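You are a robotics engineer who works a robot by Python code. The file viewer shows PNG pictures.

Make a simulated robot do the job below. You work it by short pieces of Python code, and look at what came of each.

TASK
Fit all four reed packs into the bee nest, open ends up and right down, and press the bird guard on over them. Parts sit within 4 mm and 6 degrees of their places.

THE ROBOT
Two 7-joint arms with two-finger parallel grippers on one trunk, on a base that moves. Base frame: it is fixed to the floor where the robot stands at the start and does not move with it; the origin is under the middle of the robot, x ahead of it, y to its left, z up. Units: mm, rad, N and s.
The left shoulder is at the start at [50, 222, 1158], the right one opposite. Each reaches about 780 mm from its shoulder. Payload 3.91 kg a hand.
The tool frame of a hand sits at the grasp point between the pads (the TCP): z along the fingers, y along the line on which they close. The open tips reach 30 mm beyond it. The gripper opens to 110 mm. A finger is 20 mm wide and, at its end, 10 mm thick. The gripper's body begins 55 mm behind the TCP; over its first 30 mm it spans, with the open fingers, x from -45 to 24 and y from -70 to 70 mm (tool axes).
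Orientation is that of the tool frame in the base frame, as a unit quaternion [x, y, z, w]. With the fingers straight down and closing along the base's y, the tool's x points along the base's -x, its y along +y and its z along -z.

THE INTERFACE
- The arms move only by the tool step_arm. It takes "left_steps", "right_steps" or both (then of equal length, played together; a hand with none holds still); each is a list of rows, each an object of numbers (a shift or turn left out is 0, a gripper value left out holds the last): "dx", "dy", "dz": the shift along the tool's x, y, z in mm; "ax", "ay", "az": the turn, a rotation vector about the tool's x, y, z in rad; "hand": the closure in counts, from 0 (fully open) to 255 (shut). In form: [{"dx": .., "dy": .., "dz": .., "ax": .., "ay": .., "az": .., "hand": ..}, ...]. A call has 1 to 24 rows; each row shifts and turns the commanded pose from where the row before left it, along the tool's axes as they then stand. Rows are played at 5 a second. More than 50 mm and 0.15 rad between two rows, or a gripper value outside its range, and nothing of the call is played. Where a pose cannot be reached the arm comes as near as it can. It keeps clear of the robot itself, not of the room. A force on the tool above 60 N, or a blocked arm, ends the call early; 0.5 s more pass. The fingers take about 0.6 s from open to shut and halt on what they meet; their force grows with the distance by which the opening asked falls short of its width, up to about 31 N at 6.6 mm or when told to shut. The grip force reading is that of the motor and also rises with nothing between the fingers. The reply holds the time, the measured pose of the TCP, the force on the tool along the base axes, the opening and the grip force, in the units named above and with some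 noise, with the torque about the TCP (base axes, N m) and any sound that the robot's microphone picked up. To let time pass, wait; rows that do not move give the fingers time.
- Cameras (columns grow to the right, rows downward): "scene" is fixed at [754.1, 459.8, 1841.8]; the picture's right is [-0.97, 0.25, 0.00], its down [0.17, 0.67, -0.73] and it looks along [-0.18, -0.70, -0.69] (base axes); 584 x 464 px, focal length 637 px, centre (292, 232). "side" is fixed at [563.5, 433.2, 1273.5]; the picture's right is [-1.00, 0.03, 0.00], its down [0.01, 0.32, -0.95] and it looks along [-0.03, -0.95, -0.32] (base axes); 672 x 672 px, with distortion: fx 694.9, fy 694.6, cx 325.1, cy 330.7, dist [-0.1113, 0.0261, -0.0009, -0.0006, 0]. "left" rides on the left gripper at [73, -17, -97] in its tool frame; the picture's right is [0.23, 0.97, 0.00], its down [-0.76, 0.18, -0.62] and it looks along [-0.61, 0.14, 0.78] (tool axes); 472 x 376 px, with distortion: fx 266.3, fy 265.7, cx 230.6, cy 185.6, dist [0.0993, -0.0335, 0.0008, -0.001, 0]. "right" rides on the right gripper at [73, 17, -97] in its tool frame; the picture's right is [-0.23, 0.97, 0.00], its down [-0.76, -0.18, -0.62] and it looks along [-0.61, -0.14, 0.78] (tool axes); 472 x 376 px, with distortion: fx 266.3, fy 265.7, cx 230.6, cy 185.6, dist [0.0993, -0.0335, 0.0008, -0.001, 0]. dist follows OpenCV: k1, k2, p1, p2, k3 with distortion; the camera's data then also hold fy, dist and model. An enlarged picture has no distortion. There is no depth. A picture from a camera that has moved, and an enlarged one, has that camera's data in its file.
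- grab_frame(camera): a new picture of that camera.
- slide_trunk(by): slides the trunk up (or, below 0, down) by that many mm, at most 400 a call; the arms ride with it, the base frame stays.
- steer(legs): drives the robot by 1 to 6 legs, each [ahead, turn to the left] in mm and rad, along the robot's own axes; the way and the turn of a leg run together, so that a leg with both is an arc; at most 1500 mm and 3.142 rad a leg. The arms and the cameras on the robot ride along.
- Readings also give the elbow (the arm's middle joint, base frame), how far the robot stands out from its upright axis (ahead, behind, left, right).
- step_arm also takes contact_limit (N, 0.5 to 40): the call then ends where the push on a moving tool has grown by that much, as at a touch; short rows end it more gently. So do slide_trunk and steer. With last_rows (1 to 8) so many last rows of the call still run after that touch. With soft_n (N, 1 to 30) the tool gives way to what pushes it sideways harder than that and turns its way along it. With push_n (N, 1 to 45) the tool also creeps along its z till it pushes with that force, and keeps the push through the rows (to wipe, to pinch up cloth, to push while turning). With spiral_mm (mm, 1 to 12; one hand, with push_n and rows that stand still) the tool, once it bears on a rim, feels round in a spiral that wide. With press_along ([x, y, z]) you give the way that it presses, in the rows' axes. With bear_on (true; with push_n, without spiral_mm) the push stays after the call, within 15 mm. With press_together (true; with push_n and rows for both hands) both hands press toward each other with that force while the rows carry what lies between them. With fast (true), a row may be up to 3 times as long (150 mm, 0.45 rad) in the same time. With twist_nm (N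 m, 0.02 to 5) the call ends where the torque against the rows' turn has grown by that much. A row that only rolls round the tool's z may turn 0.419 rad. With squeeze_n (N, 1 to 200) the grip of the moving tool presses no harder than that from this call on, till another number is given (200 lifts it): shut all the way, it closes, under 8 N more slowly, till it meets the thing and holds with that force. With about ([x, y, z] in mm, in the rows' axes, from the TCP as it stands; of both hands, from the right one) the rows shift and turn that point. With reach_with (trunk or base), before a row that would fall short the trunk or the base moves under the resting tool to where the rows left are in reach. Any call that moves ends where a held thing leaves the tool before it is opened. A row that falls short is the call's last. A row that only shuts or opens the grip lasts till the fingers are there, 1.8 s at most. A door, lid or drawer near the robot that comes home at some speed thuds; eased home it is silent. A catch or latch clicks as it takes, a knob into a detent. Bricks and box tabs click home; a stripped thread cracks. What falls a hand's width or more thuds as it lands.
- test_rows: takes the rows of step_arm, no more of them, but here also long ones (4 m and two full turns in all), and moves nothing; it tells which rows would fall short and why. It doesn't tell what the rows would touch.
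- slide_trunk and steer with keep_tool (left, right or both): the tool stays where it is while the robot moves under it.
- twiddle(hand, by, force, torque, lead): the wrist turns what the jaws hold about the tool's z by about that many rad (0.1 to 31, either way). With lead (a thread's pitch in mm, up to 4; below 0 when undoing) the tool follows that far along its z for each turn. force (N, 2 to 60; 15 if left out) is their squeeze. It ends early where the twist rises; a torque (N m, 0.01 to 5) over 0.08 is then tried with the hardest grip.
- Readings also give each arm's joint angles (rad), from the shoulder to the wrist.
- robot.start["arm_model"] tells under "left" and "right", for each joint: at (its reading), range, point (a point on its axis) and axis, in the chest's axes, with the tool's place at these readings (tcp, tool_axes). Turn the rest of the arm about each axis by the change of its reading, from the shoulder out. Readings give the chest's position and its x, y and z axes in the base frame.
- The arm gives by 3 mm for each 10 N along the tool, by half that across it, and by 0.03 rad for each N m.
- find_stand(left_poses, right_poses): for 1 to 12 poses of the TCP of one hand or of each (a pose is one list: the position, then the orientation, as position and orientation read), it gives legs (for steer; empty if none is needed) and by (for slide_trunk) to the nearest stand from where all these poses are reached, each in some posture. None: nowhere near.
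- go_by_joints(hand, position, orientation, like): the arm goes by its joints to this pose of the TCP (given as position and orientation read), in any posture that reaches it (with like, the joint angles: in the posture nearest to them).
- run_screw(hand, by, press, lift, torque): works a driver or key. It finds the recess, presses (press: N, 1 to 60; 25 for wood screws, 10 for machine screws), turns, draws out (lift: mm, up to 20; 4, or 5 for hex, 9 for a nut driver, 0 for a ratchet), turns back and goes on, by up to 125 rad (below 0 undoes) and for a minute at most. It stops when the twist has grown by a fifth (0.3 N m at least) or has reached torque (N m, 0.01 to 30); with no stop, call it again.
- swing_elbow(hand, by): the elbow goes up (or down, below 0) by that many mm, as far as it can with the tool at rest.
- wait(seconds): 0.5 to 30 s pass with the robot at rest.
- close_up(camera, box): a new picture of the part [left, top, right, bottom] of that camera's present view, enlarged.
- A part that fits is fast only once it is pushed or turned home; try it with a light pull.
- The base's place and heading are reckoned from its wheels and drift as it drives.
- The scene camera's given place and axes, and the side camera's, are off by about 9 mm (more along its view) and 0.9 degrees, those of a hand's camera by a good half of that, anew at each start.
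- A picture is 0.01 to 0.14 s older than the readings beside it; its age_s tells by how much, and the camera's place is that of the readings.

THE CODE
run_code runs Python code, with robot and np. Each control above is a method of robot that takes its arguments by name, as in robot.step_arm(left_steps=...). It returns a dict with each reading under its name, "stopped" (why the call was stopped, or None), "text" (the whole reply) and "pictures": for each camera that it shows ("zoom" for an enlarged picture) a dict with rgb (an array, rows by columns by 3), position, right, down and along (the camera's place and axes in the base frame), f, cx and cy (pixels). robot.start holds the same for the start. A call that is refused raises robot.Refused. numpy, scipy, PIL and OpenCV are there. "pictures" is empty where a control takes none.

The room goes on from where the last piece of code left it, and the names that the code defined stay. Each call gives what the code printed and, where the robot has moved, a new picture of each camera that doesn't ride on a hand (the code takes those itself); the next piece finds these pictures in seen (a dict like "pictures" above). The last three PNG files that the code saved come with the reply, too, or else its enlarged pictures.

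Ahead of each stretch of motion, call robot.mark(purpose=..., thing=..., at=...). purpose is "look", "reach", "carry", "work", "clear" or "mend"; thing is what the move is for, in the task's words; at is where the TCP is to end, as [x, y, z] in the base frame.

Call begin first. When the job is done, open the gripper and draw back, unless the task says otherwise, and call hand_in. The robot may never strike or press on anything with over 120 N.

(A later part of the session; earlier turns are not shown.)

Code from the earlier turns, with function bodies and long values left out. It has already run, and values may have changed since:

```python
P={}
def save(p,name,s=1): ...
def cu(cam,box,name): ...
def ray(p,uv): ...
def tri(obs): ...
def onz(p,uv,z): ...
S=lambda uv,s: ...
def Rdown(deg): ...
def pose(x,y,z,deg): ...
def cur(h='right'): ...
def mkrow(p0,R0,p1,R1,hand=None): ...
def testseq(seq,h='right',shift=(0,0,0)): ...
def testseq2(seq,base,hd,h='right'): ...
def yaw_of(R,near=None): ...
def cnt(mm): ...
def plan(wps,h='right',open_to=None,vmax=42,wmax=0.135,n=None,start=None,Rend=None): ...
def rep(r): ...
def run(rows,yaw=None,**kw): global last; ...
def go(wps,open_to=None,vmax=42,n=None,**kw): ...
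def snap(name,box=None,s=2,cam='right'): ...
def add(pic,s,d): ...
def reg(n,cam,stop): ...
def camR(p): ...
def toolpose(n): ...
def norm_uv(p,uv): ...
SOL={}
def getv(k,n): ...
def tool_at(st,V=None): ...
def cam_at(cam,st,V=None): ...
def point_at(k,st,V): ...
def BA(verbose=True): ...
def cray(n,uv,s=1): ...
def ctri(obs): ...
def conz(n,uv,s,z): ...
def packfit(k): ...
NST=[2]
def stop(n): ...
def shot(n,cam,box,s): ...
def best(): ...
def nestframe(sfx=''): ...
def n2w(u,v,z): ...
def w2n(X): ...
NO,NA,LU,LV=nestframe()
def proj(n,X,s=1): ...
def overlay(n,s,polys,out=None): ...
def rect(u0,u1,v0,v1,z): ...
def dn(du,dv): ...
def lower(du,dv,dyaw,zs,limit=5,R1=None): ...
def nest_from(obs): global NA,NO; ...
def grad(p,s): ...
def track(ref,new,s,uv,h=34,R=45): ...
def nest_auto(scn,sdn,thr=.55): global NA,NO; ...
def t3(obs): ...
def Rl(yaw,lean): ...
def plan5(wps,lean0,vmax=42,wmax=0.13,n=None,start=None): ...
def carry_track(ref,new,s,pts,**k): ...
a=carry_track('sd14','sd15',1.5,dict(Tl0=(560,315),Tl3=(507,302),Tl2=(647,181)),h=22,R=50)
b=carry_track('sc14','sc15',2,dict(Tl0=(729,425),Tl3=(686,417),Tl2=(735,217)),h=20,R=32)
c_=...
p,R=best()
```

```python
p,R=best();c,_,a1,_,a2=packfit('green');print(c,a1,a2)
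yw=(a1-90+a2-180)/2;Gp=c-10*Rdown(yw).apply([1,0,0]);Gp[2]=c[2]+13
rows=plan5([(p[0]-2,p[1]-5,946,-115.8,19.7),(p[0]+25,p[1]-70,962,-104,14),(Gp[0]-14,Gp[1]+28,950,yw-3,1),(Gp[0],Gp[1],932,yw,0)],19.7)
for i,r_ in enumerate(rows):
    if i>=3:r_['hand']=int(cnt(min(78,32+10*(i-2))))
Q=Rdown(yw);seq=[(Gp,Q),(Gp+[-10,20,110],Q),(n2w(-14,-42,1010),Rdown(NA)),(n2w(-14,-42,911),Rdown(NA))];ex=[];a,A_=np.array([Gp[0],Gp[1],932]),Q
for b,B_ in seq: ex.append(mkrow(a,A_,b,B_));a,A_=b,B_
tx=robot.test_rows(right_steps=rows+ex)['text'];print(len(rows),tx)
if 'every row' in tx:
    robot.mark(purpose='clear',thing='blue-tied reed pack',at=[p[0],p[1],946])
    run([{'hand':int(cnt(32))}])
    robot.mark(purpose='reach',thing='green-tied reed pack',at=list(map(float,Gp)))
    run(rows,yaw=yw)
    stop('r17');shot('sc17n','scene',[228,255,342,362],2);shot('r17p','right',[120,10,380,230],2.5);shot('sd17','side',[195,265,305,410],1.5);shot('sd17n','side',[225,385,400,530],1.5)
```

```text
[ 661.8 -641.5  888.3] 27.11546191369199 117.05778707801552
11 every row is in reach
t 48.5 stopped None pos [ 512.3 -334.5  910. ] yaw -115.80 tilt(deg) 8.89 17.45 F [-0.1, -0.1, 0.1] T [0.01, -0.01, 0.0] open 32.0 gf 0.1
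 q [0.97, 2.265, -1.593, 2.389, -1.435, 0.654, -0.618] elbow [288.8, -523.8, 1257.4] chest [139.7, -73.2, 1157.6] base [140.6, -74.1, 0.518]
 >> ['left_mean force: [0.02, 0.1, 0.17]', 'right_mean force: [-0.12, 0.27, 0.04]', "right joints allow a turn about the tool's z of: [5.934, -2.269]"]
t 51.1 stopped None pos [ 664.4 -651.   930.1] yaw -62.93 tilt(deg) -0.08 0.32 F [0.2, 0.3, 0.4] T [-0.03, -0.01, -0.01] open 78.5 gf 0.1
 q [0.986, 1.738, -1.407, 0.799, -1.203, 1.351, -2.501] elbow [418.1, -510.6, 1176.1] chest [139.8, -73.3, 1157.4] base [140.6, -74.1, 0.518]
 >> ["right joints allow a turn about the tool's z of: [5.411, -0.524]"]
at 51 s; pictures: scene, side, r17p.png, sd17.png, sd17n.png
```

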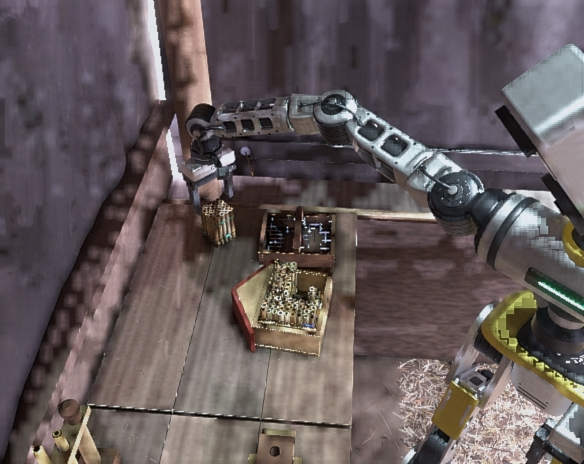

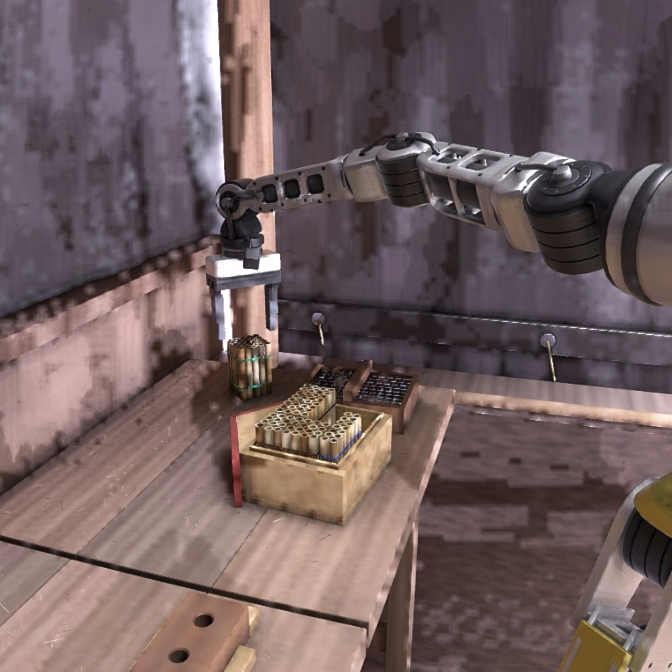

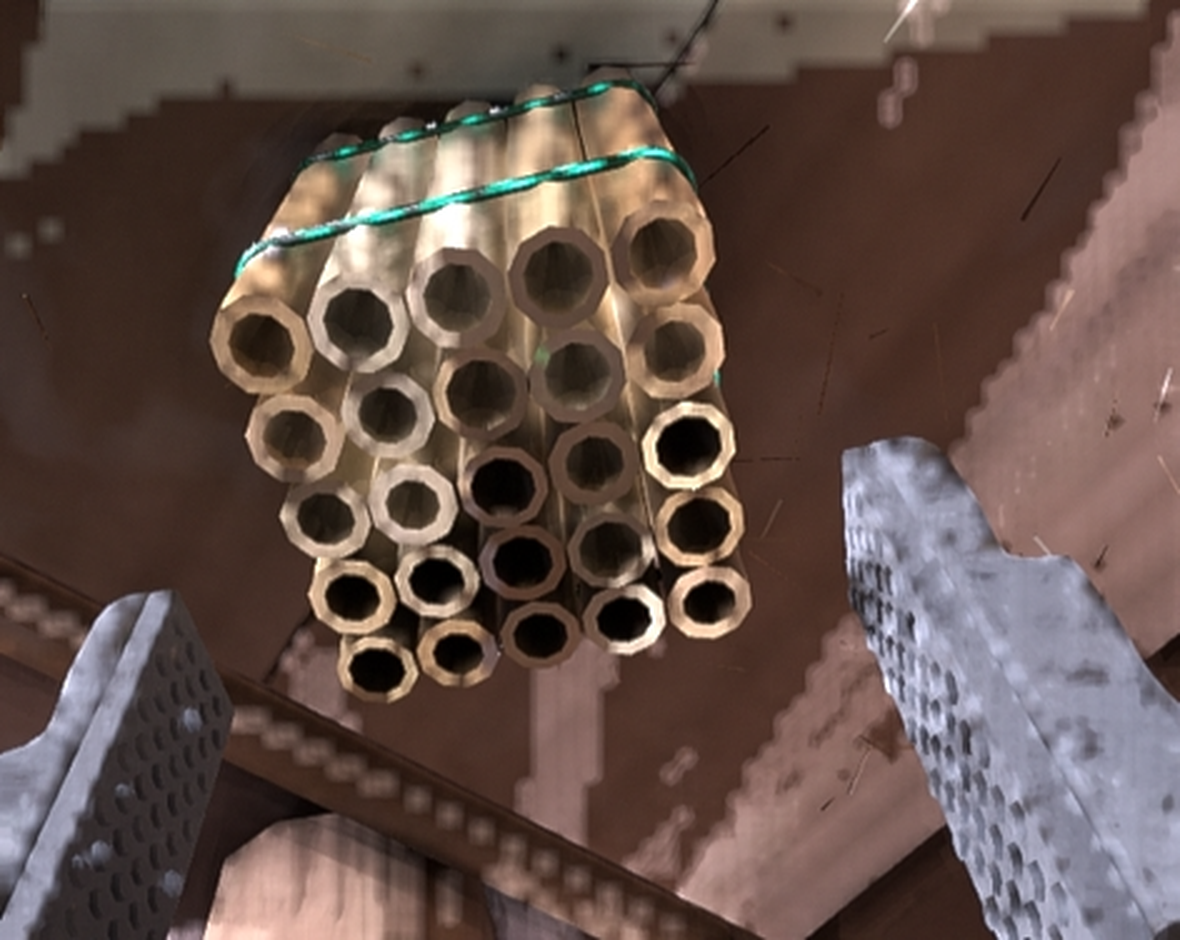

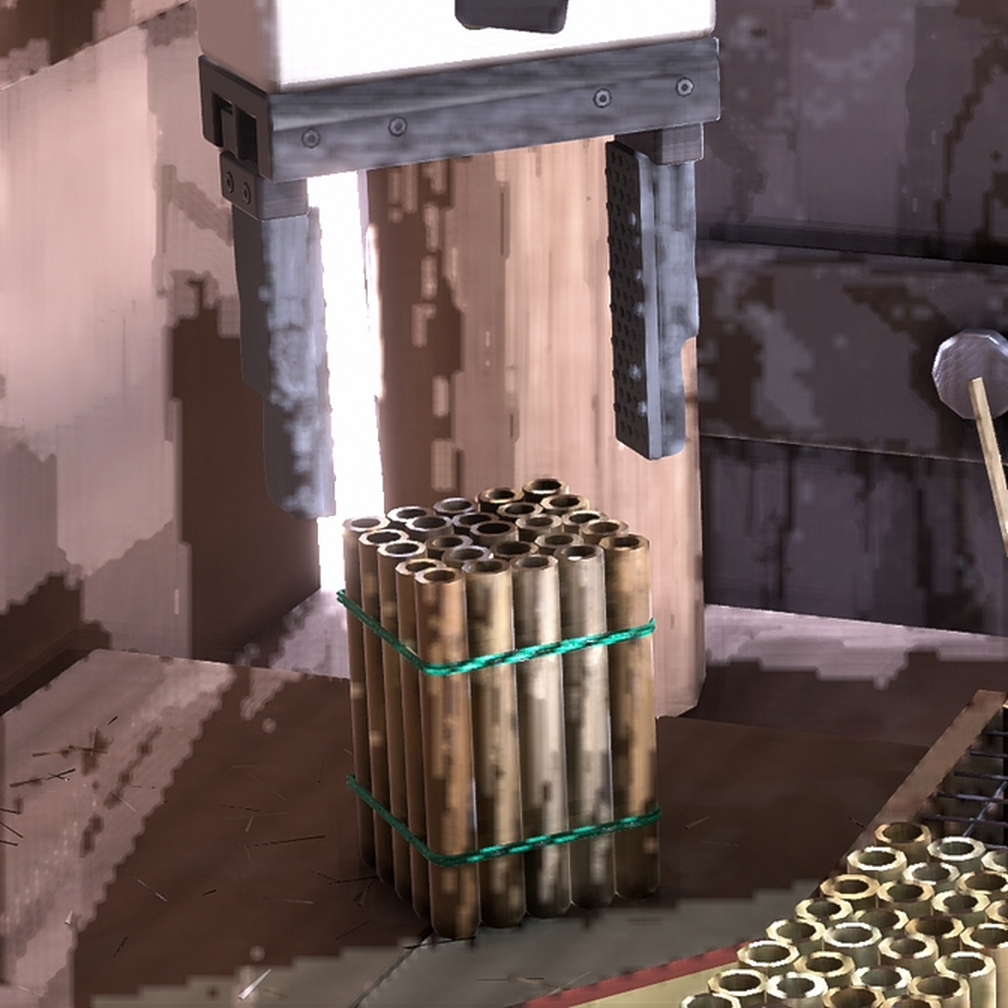

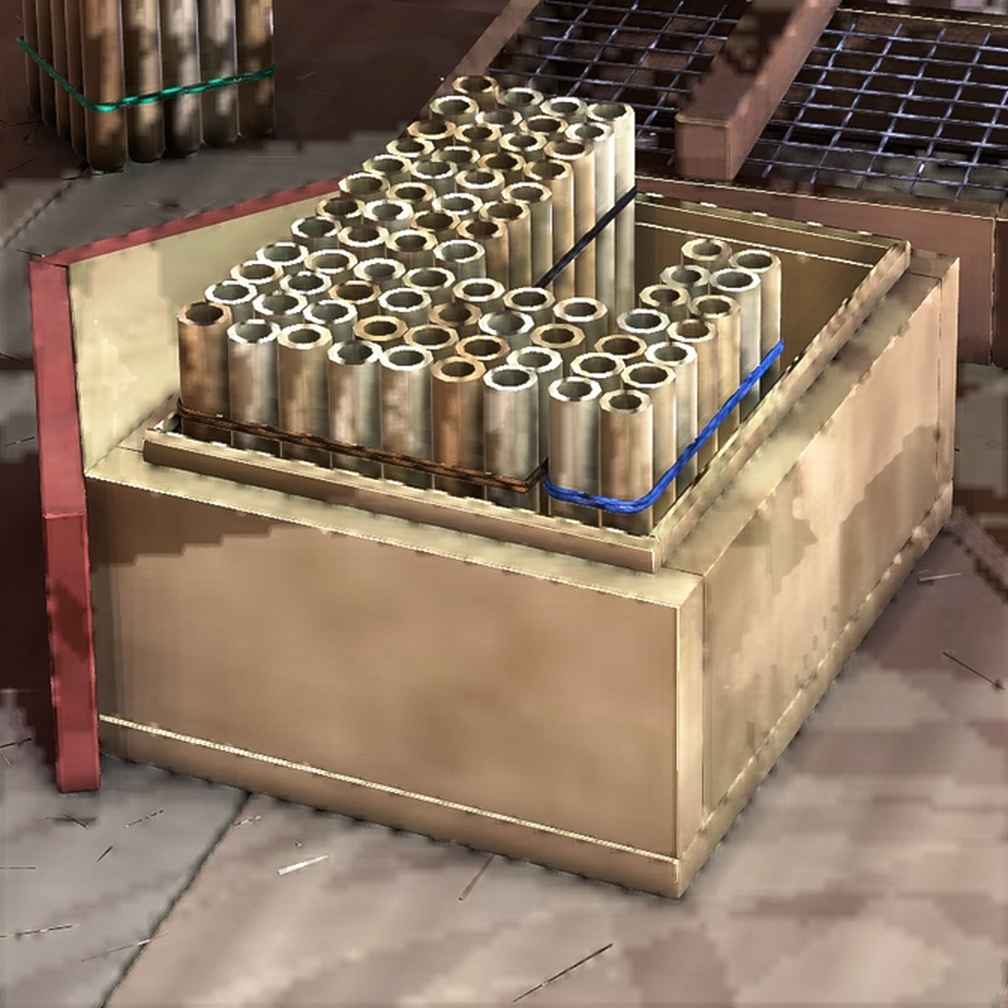

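```python
add('r17p',2.5,{'green0':(663,251),'green1':(261,344),'green2':(377,669),'green3':(709,601),'F++':(843,452),'F+-':(172,591),'F--':(232,712)})
add('sd17',1.5,{'F++':(335,516),'F+-':(648,459)})
BA(False);nest_auto('sc17n','sd17n')
p,R=best();c,_,a1,_,a2=packfit('green');print(c,a1,a2,p,yaw_of(R,-63))
Gp=c-10*R.apply([1,0,0]);Gp[2]=c[2]+13
rows=[mkrow(p+(Gp-p)*a,R,p+(Gp-p)*b,R) for a,b in((0,.3),(.3,.8),(.8,1))]
run(rows)
run([{'hand':255}],squeeze_n=24)
stop('r18');shot('r18p','right',[120,30,380,260],2.5)
```

```text
rms mm 0.23 worst [('r1', 'apex', [0.3, -1.5]), ('sd8', 'F--', [-0.4, -1.1]), ('r3p', 'F-+', [-0.3, -1.1]), ('r2p', 'apex', [-1.1, -0.1]), ('sd4', 'F+-', [0.8, 0.7]), ('r1', 'h4', [-1.0, -0.2])]
nest shift [0.91, -0.34, -0.02] rms 0.17 n 14
[ 661.6 -641.5  888.4] 27.027268488081546 116.9846946729333 [ 665.4 -650.2  929.5] -62.887400333857755
t 52.1 stopped None pos [ 665.2 -650.7  902.5] yaw -62.93 tilt(deg) -0.14 0.22 F [-0.6, -0.2, 0.2] T [0.0, 0.01, 0.02] open 78.5 gf 0.0
 q [0.962, 1.7, -1.496, 0.766, -1.119, 1.272, -2.525] elbow [426.0, -506.9, 1170.5] chest [139.7, -73.2, 1157.4] base [140.6, -74.1, 0.518]
 >> ["right joints allow a turn about the tool's z of: [5.411, -0.349]"]
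t 53.3 stopped None pos [ 666.7 -651.3  902. ] yaw -62.93 tilt(deg) -0.14 0.22 F [-0.2, 0.6, 0.4] T [0.05, 0.02, 0.03] open 58.6 gf 20.7
 q [0.962, 1.696, -1.494, 0.761, -1.119, 1.274, -2.527] elbow [428.3, -507.4, 1170.3] chest [139.7, -73.2, 1157.3] base [140.6, -74.1, 0.518]
 >> ['left_mean force: [0.03, 0.09, -0.1]', 'right_mean force: [-0.15, 0.03, -0.13]', "right joints allow a turn about the tool's z of: [5.411, -0.349]"]
at 53 s; pictures: scene, side, r18.png, r18p.png
```

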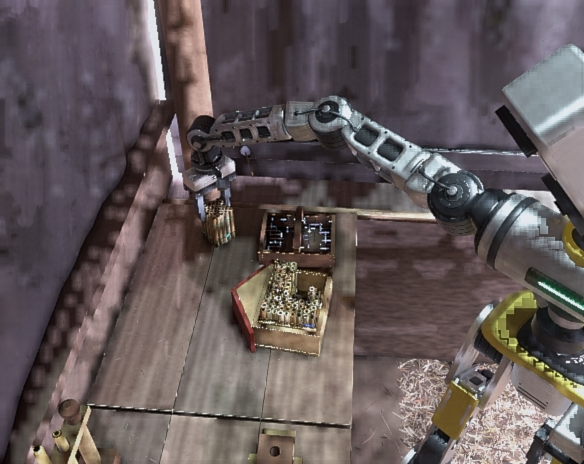

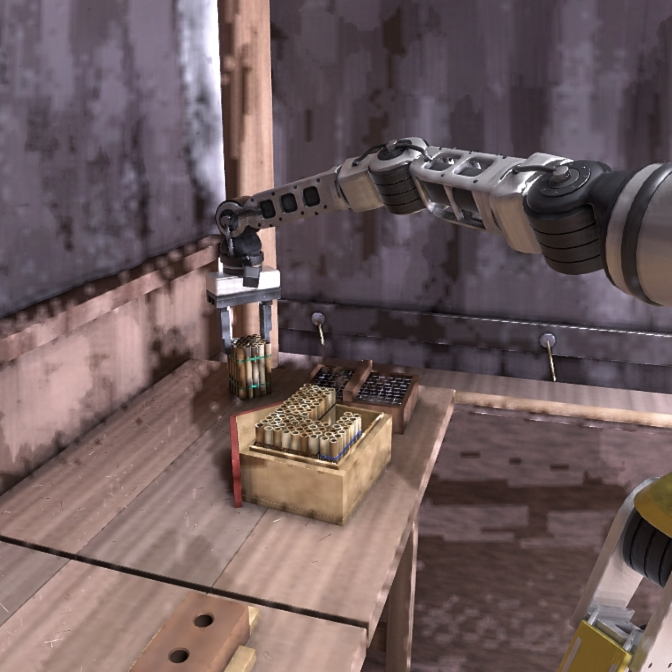

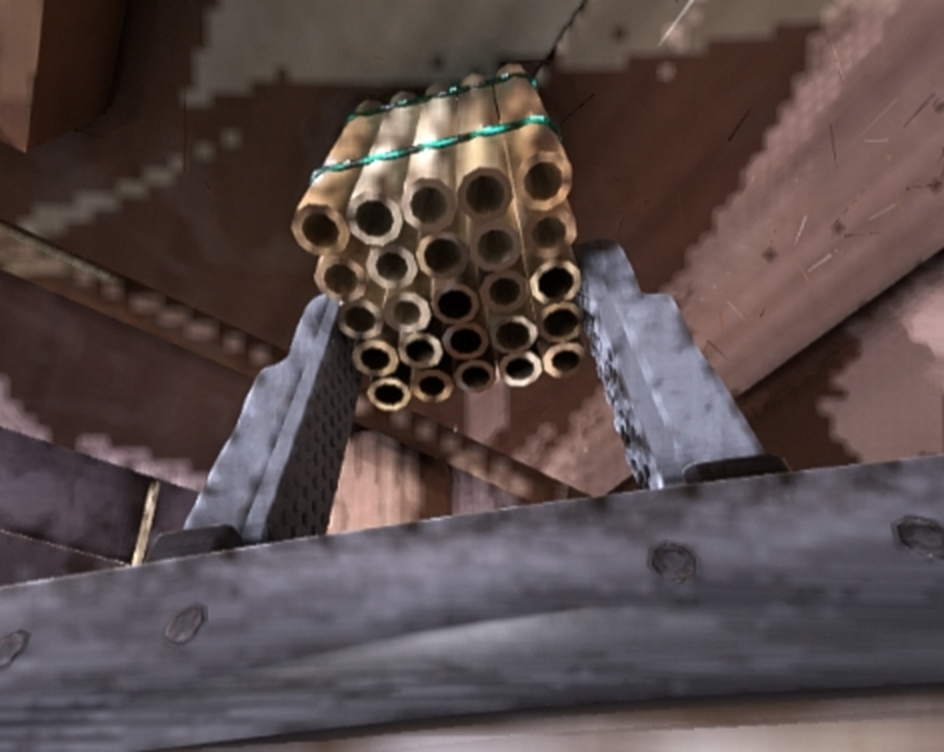

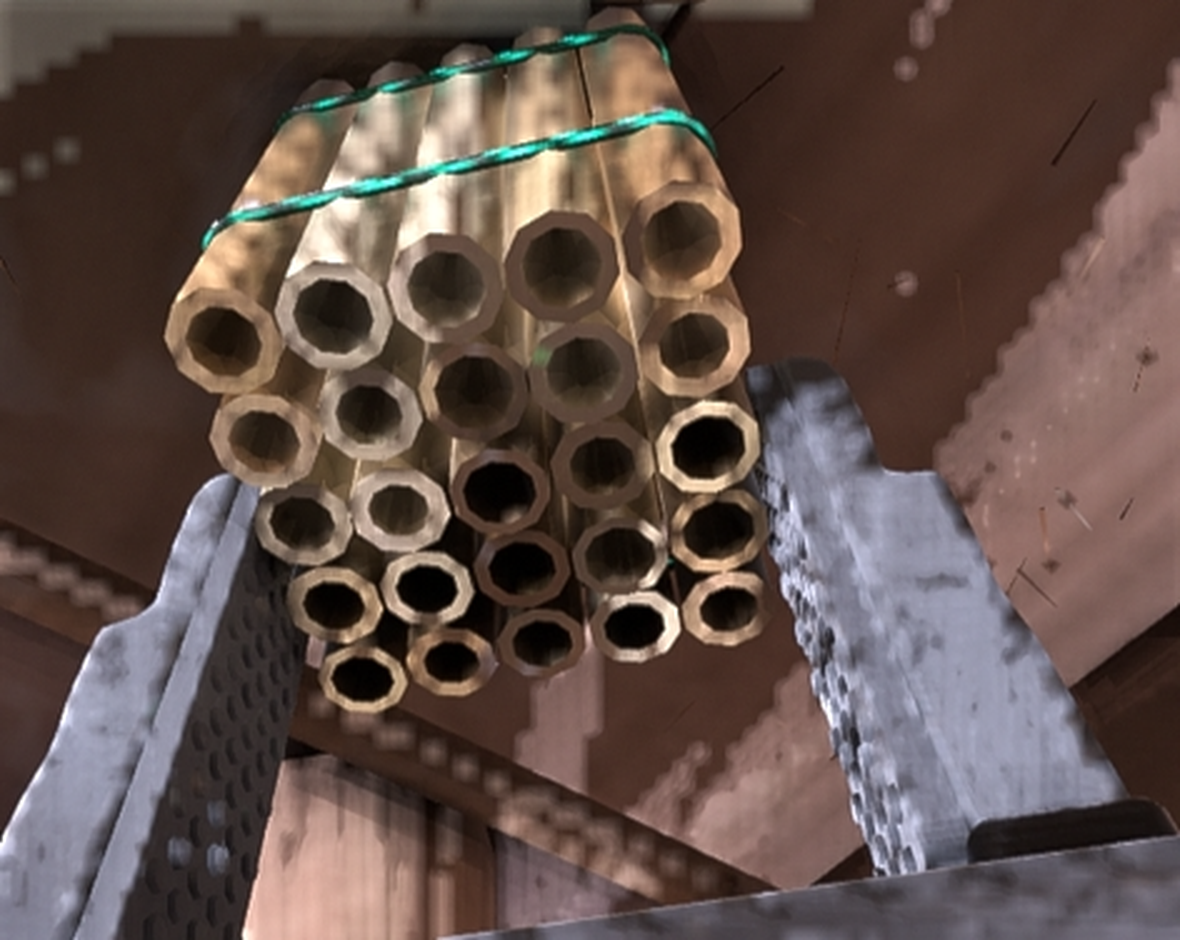

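```python
add('r18p',2.5,{'green0':(684,239),'green1':(222,341),'green2':(363,678),'green3':(724,608)})
BA(False);nest_auto('sc17n','sd17n')
p,R=best();c=packfit('green')[0];off=R.inv().apply(c-p);print(off)
yw=NA;Q=Rdown(yw);T=n2w(-25.3,-43.2,969.5)-Q.apply(off);y0=yaw_of(R,-63)
rows=plan5([(p[0]-3,p[1]+6,945,y0,0),(p[0]-45,p[1]+85,1008,y0+12,0),(T[0]+6,T[1]-32,1020,yw-2,0),(T[0],T[1],1008,yw,0),(T[0],T[1],T[2],yw,0)],0,vmax=36)
print(len(rows),robot.test_rows(right_steps=rows)['text'])
robot.mark(purpose='carry',thing='green-tied reed pack',at=[T[0],T[1],912])
run(rows,yaw=yw);print(T)
stop('r19');shot('r19p','right',[100,0,400,250],2.5);shot('sd19','side',[240,320,410,490],1.5);shot('sc19','scene',[240,215,355,345],2)
```

```text
rms mm 0.23 worst [('r1', 'apex', [0.3, -1.5]), ('sd8', 'F--', [-0.4, -1.1]), ('r3p', 'F-+', [-0.3, -1.1]), ('r2p', 'apex', [-1.1, -0.1]), ('sd4', 'F+-', [0.8, 0.7]), ('r1', 'h4', [-1.0, -0.2])]
nest shift [0.91, -0.34, -0.02] rms 0.17 n 14
[10.1 -0.1 13.6]
13 every row is in reach
t 56.4 stopped None pos [ 518.1 -385.4  986. ] yaw -25.65 tilt(deg) -0.14 -0.09 F [0.0, -0.1, -1.2] T [0.0, -0.02, 0.04] open 58.3 gf 21.0
 q [1.119, 2.265, -1.274, 2.327, -1.4, 1.34, -2.093] elbow [273.5, -528.7, 1238.0] chest [139.7, -73.2, 1157.2] base [140.6, -74.1, 0.518]
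 >> ["right joints allow a turn about the tool's z of: [5.411, -0.873]"]
[ 519.7 -384.3  983.1]
at 56 s; pictures: scene, side, r19p.png, sd19.png, sc19.png
```

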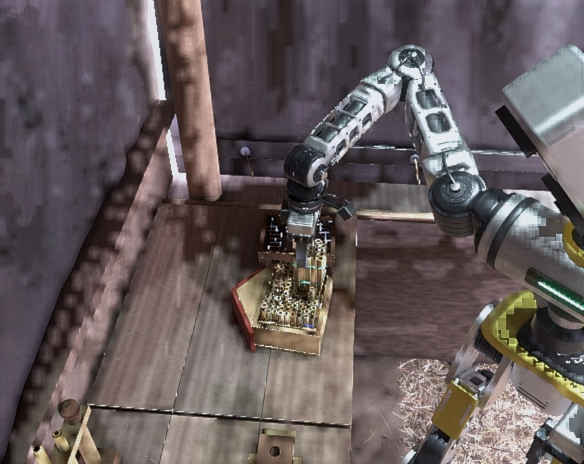

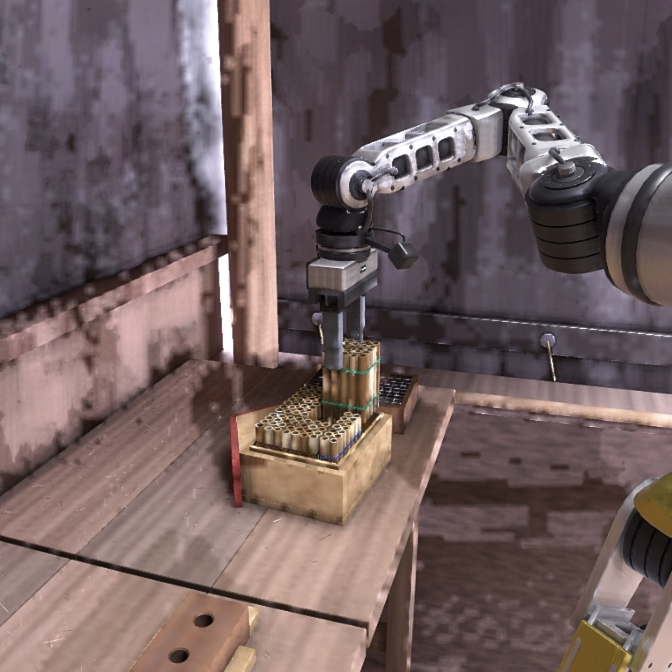

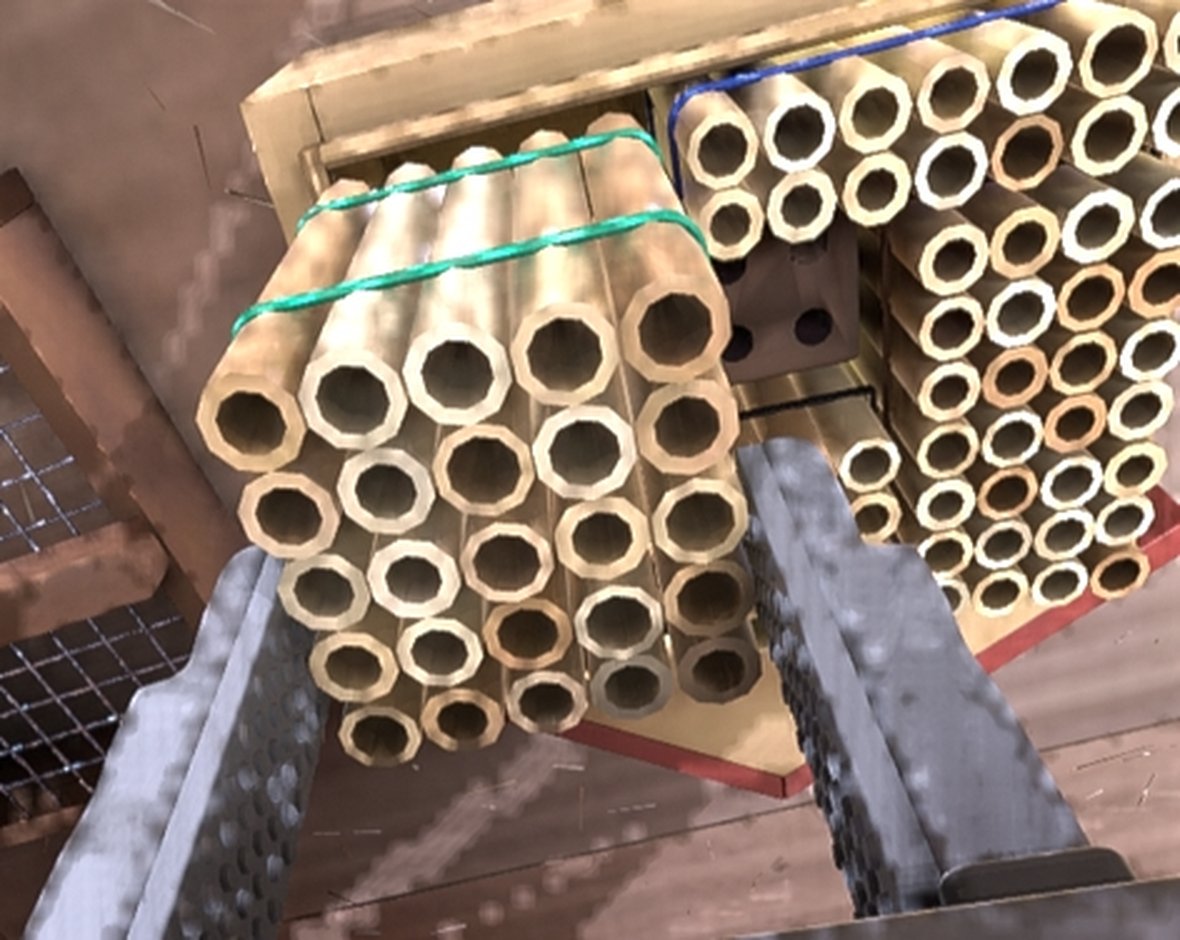

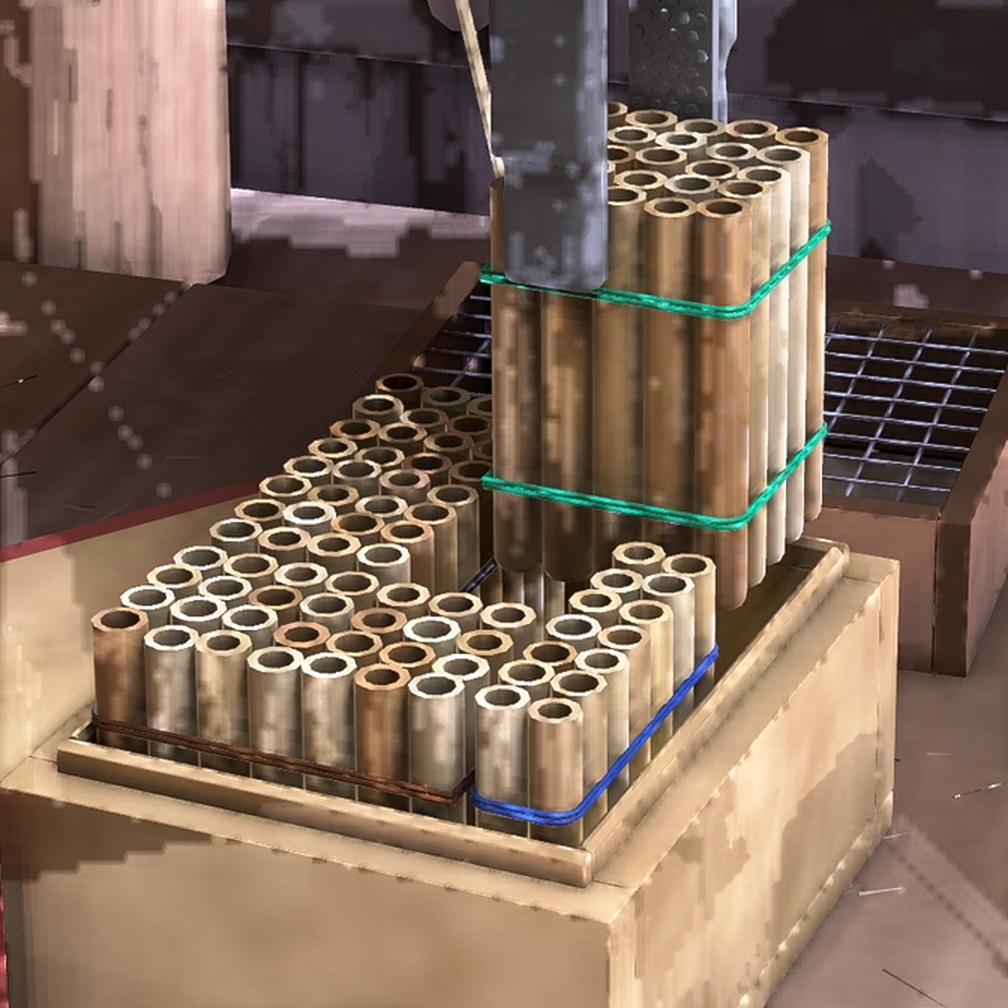

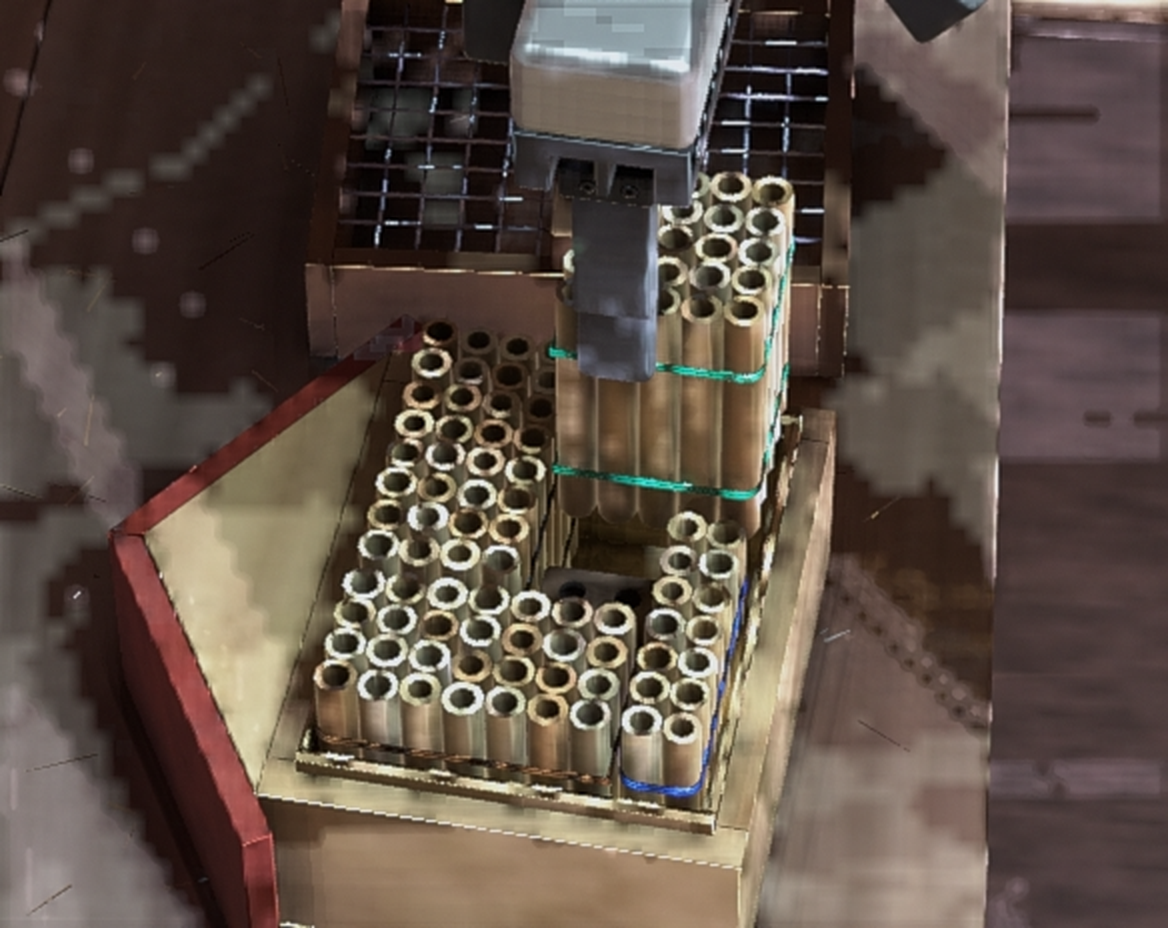

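```python
add('r19p',2.5,dict(Tg0=(676,328),Tg1=(250,423),nl1=(721,150),nl2=(728,222),nk1=(869,463),nb0b=(1120,574),B3=(241,104)))
add('sd19',1.5,dict(Tg0=(722,208),Tg1=(802,134),nl1=(688,565),nl2=(640,552),nk1=(383,554),nb0b=(119,619),B3=(898,560)))
add('sc19',2,dict(Tg0=(745,310),Tg1=(773,191),nl1=(724,534),nl2=(686,526),nk1=(500,560),nb0b=(335,675),B3=(836,411)))
BA(False);nest_auto('sc17n','sd17n')
p,R=best();print('tcp',p,w2n(p),yaw_of(R,-25),SOL[('s',NST[0])],'tilt',np.degrees(R.apply([0,0,1])[:2]))
p18,R18=tool_at(NST[0]-1)
for i in range(4):
    t=R18.T@(SOL[('p','green%d'%i)]-p18);print(i,t,w2n(p+R.apply(t)),SOL.get(('p','Tg%d'%i)),w2n(point_at('Tg%d'%i,NST[0],SOL)) if i<2 else '')
for k in ['nl1','nl2','nk1','nk2','nb0b','B3']:print(k,w2n(SOL[('p',k)]))
print('twine up',t3([('sd19',(481,273),1.5),('sc19',(549,351),2)]),t3([('sd19',(831,225),1.5),('sc19',(794,247),2),('r19p',(233,333),2.5)]))
print('twine lo',t3([('sd19',(483,480),1.5),('sc19',(552,468),2)]),t3([('sd19',(827,429),1.5),('sc19',(788,368),2),('r19p',(298,226),2.5)]))
```

```text
rms mm 0.22 worst [('r1', 'apex', [0.3, -1.5]), ('sd8', 'F--', [-0.5, -1.1]), ('r3p', 'F-+', [-0.3, -1.1]), ('r2p', 'apex', [-1.1, -0.1]), ('sd4', 'F+-', [0.7, 0.7]), ('r1', 'h4', [-1.0, -0.2])]
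nest shift [0.91, -0.34, -0.02] rms 0.17 n 14
tcp [ 519.6 -385.   986. ] [-14.9 -43.7 986. ] -25.706249596555608 [ 0.5 -0.3  0.  -0.2  0.2 -0.4] tilt [-0.2 -0.1]
0 [33.4 23.3 13.3] [-48.4 -20.5 972.7] [33.2 23.4 13.6] [-48.2 -20.4 972.4]
1 [ 33.4 -23.4  13.3] [-48.4 -67.2 972.9] [ 33.5 -23.3  13.1] [-48.4 -67.1 973. ]
2 [-13.3 -23.4  13.4] [ -1.7 -67.2 972.6] None 
3 [-13.4  23.   14.7] [ -1.6 -20.7 971.2] None 
nl1 [-47.1  -4.8 898.3]
nl2 [-36.3  -4.9 899.2]
nk1 [ 12.6  17.1 899.2]
nk2 [ 12.9 -65.  899.1]
nb0b [ 48.2  66.3 900. ]
B3 [-66.9 -84.8 867.6]
twine up (array([  4.5, -15.3, 951.6]), [0.24, 0.24]) (array([-53.3, -71.9, 950.2]), [0.97, 2.57, 2.06])
twine lo (array([  4.2, -15.1, 904. ]), [0.11, 0.11]) (array([-53.2, -72.1, 901. ]), [1.58, 2.95, 1.91])
at 56 s; pictures: none, as the robot has not moved
```

```python
p,R=best()
q=p+dn(1.5,2.2);q[2]=978
run([mkrow(p,R,(p+q)/2,R),mkrow((p+q)/2,R,q,R)])
stop('r20');shot('r20p','right',[100,0,400,250],2.5);shot('sd20','side',[240,320,410,490],1.5);shot('sc20','scene',[240,215,355,345],2)
a=carry_track('sd19','sd20',1.5,dict(Tg0=(722,208),Tg1=(802,134)),h=22,R=50)
b=carry_track('sc19','sc20',2,dict(Tg0=(745,310),Tg1=(773,191)),h=18,R=30)
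for k,u1,u2 in [('Tg0',(722,208),(745,310)),('Tg1',(802,134),(773,191))]:
    x0=t3([('sd19',u1,1.5),('sc19',u2,2)]);x1=t3([('sd20',a[k],1.5),('sc20',b[k],2)]);print(k,x0,x1,x1[0]-x0[0])
c_=carry_track('r19p','r20p',2.5,dict(Tg0=(676,328),nl1=(721,150),nk1=(869,463),B3=(241,104)),h=30,R=34)
for k in ['nl1','nk1','B3']:print(k,w2n(conz('r20p',c_[k],2.5,SOL[('p',k)][2]))-w2n(SOL[('p',k)]))
print(w2n(best()[0]))
```

```text
t 57.2 stopped None pos [ 521.8 -383.4  978.8] yaw -25.65 tilt(deg) -0.14 -0.09 F [-0.9, 0.3, -1.3] T [0.05, 0.0, 0.01] open 58.3 gf 21.2
 q [1.11, 2.243, -1.293, 2.32, -1.421, 1.319, -2.079] elbow [285.2, -530.1, 1240.7] chest [139.6, -73.2, 1157.2] base [140.6, -74.1, 0.518]
 >> ["right joints allow a turn about the tool's z of: [5.411, -0.873]"]
sd20 Tg0 [-15.8  37.5] 0.85
sd20 Tg1 [-16.   36.1] 0.9
sc20 Tg0 [-10.3  26.7] 0.72
sc20 Tg1 [-10.7  26.2] 0.57
Tg0 (array([-48.3, -20.2, 972.6]), [0.3, 0.3]) (array([-46.2, -16.9, 965.2]), [0.29, 0.29]) [ 2.1  3.4 -7.4]
Tg1 (array([-48.7, -66.4, 973.3]), [0.03, 0.03]) (array([-46.4, -63.2, 965.8]), [0.04, 0.04]) [ 2.3  3.3 -7.5]
r20p Tg0 [-0.1 -0. ] 0.98
r20p nl1 [-14.9  -0. ] 0.84
r20p nk1 [-7.5 11.9] 0.79
r20p B3 [-31.6  -0.6] 0.9
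nl1 [-0.   0.2  0. ]
nk1 [0.1 0.2 0. ]
B3 [ 0.4 -0.1  0. ]
[-12.8 -40.4 978.7]
at 57 s; pictures: scene, side, r20p.png, sd20.png, sc20.png
```

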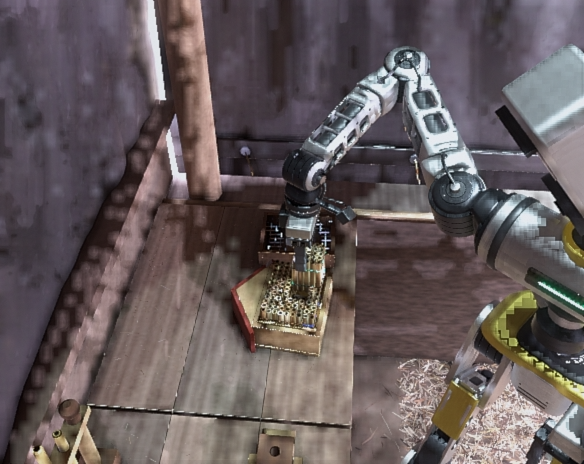

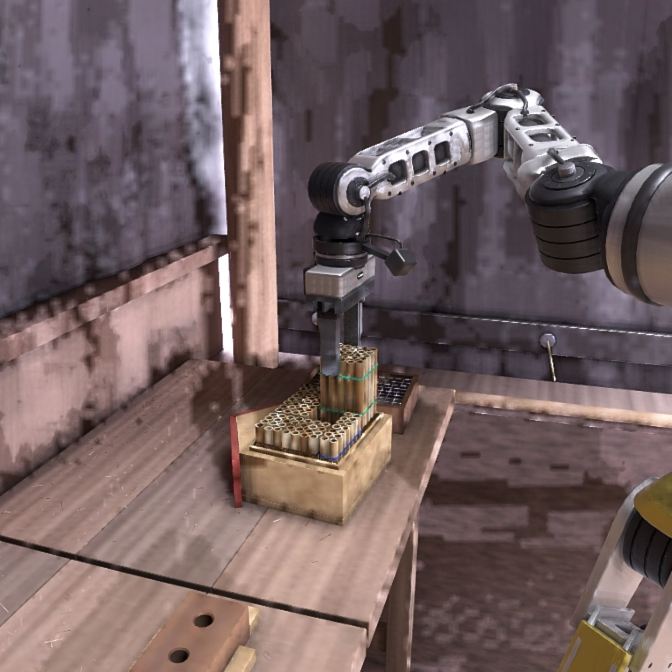

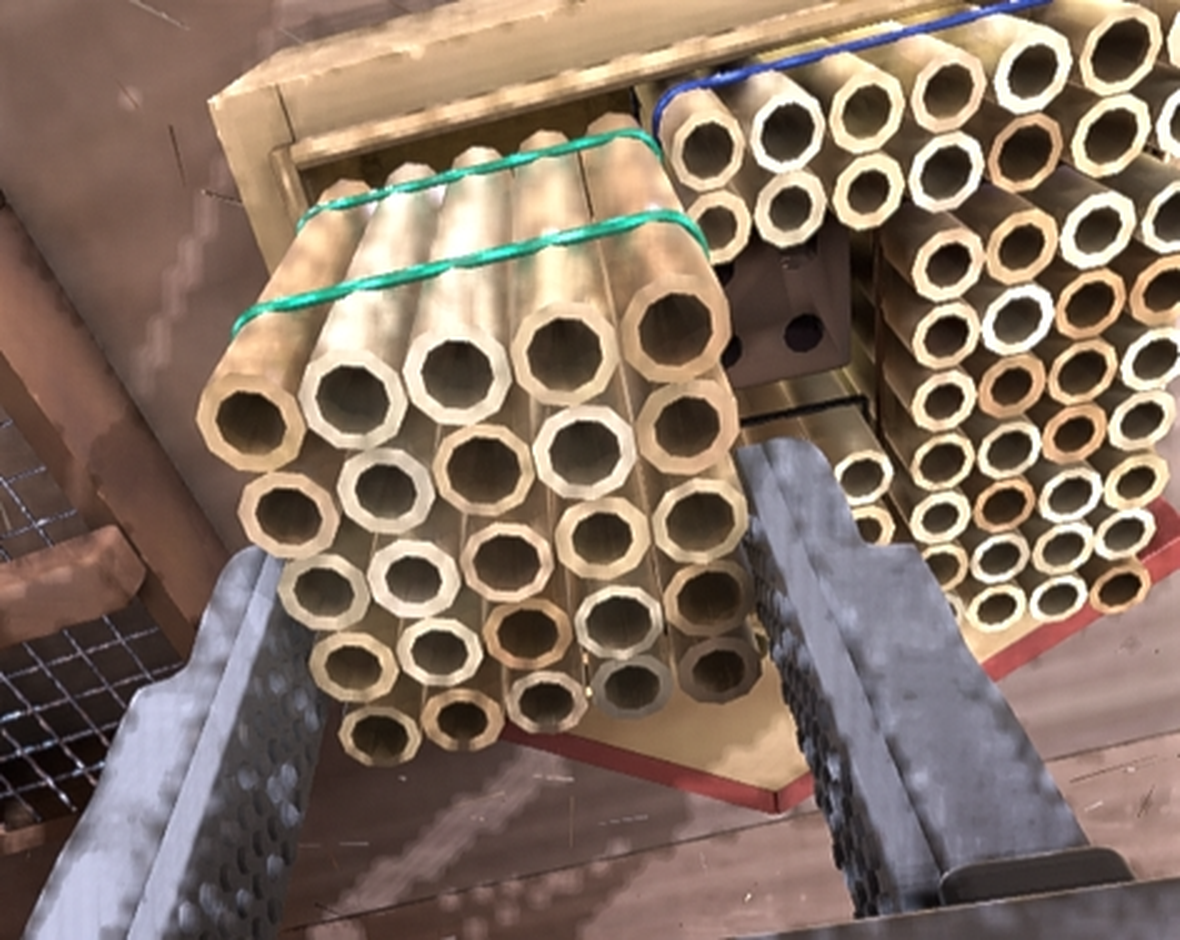

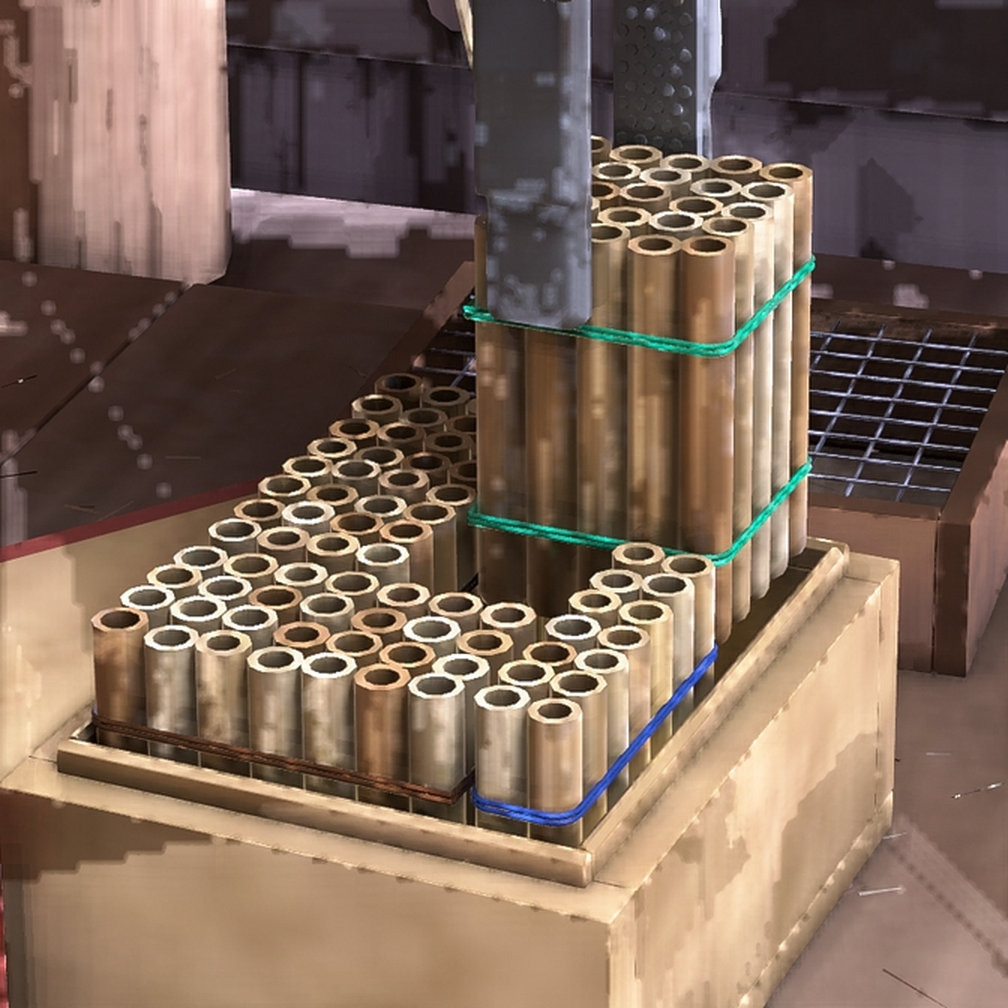

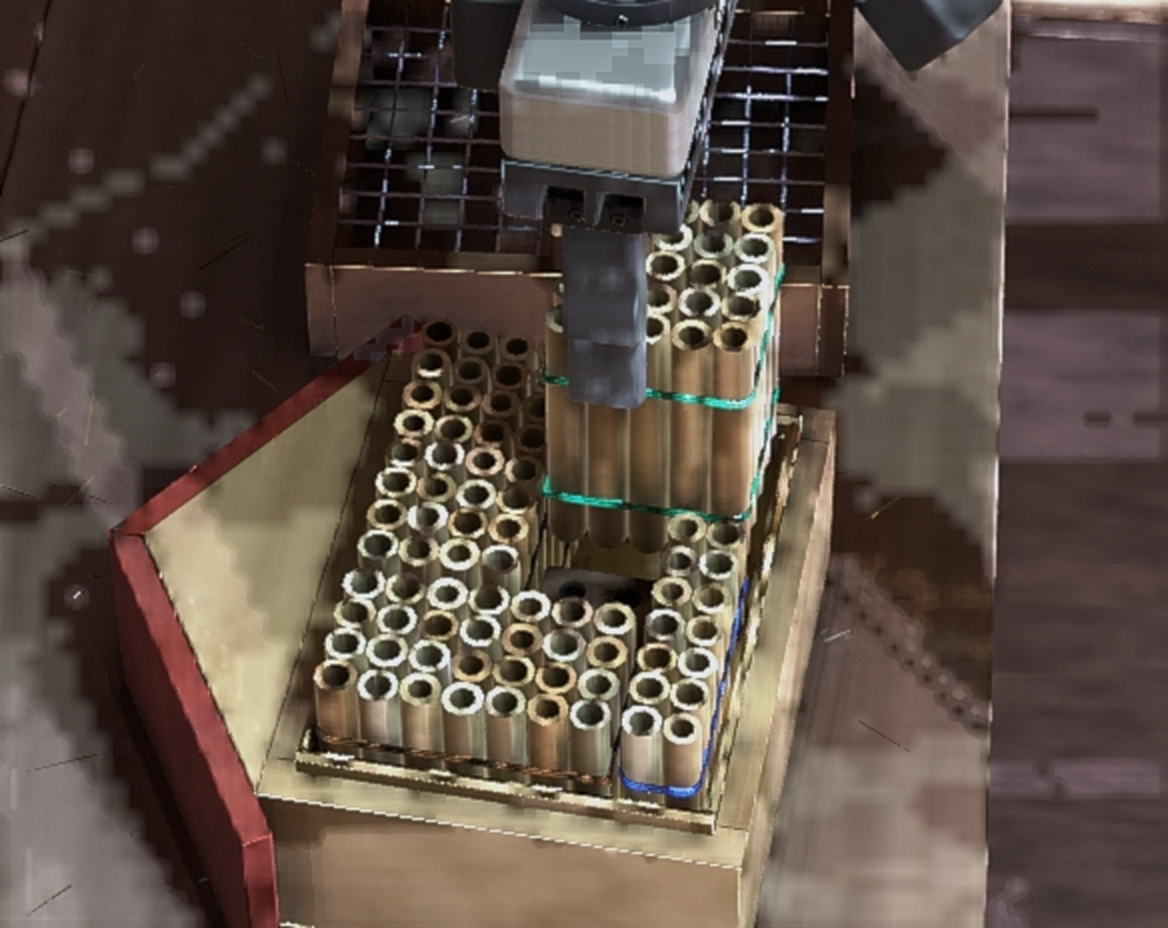

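```python
p,R=best()
lower(-0.5,-0.9,0,[977.5,973,967,955,940,925,917,914,911.5,909.5],R1=R)
stop('r21');shot('r21p','right',[100,0,400,250],2.5);shot('sd21n','side',[225,385,400,530],1.5)
```

```text
t 61.0 stopped stopped in row 10 (right hand): the force on the tool changed by as much as was asked; the commanded pose now lies on the row's line, as far along as the tool got pos [ 521.7 -384.3  912. ] yaw -25.65 tilt(deg) -0.14 -0.09 F [0.1, 0.0, 0.1] T [0.04, -0.02, -0.01] open 58.3 gf 20.9
 q [1.044, 2.157, -1.501, 2.299, -1.602, 1.107, -2.016] elbow [311.5, -529.2, 1234.0] chest [139.7, -73.2, 1157.2] base [140.6, -74.1, 0.518]
 >> ["right joints allow a turn about the tool's z of: [4.887, -0.873]", "stopped in row 10 (right hand): the force on the tool changed by as much as was asked; the commanded pose now lies on the row's line, as far along as the tool got"]
at 61 s; pictures: scene, side, r21.png, r21p.png, sd21n.png
```

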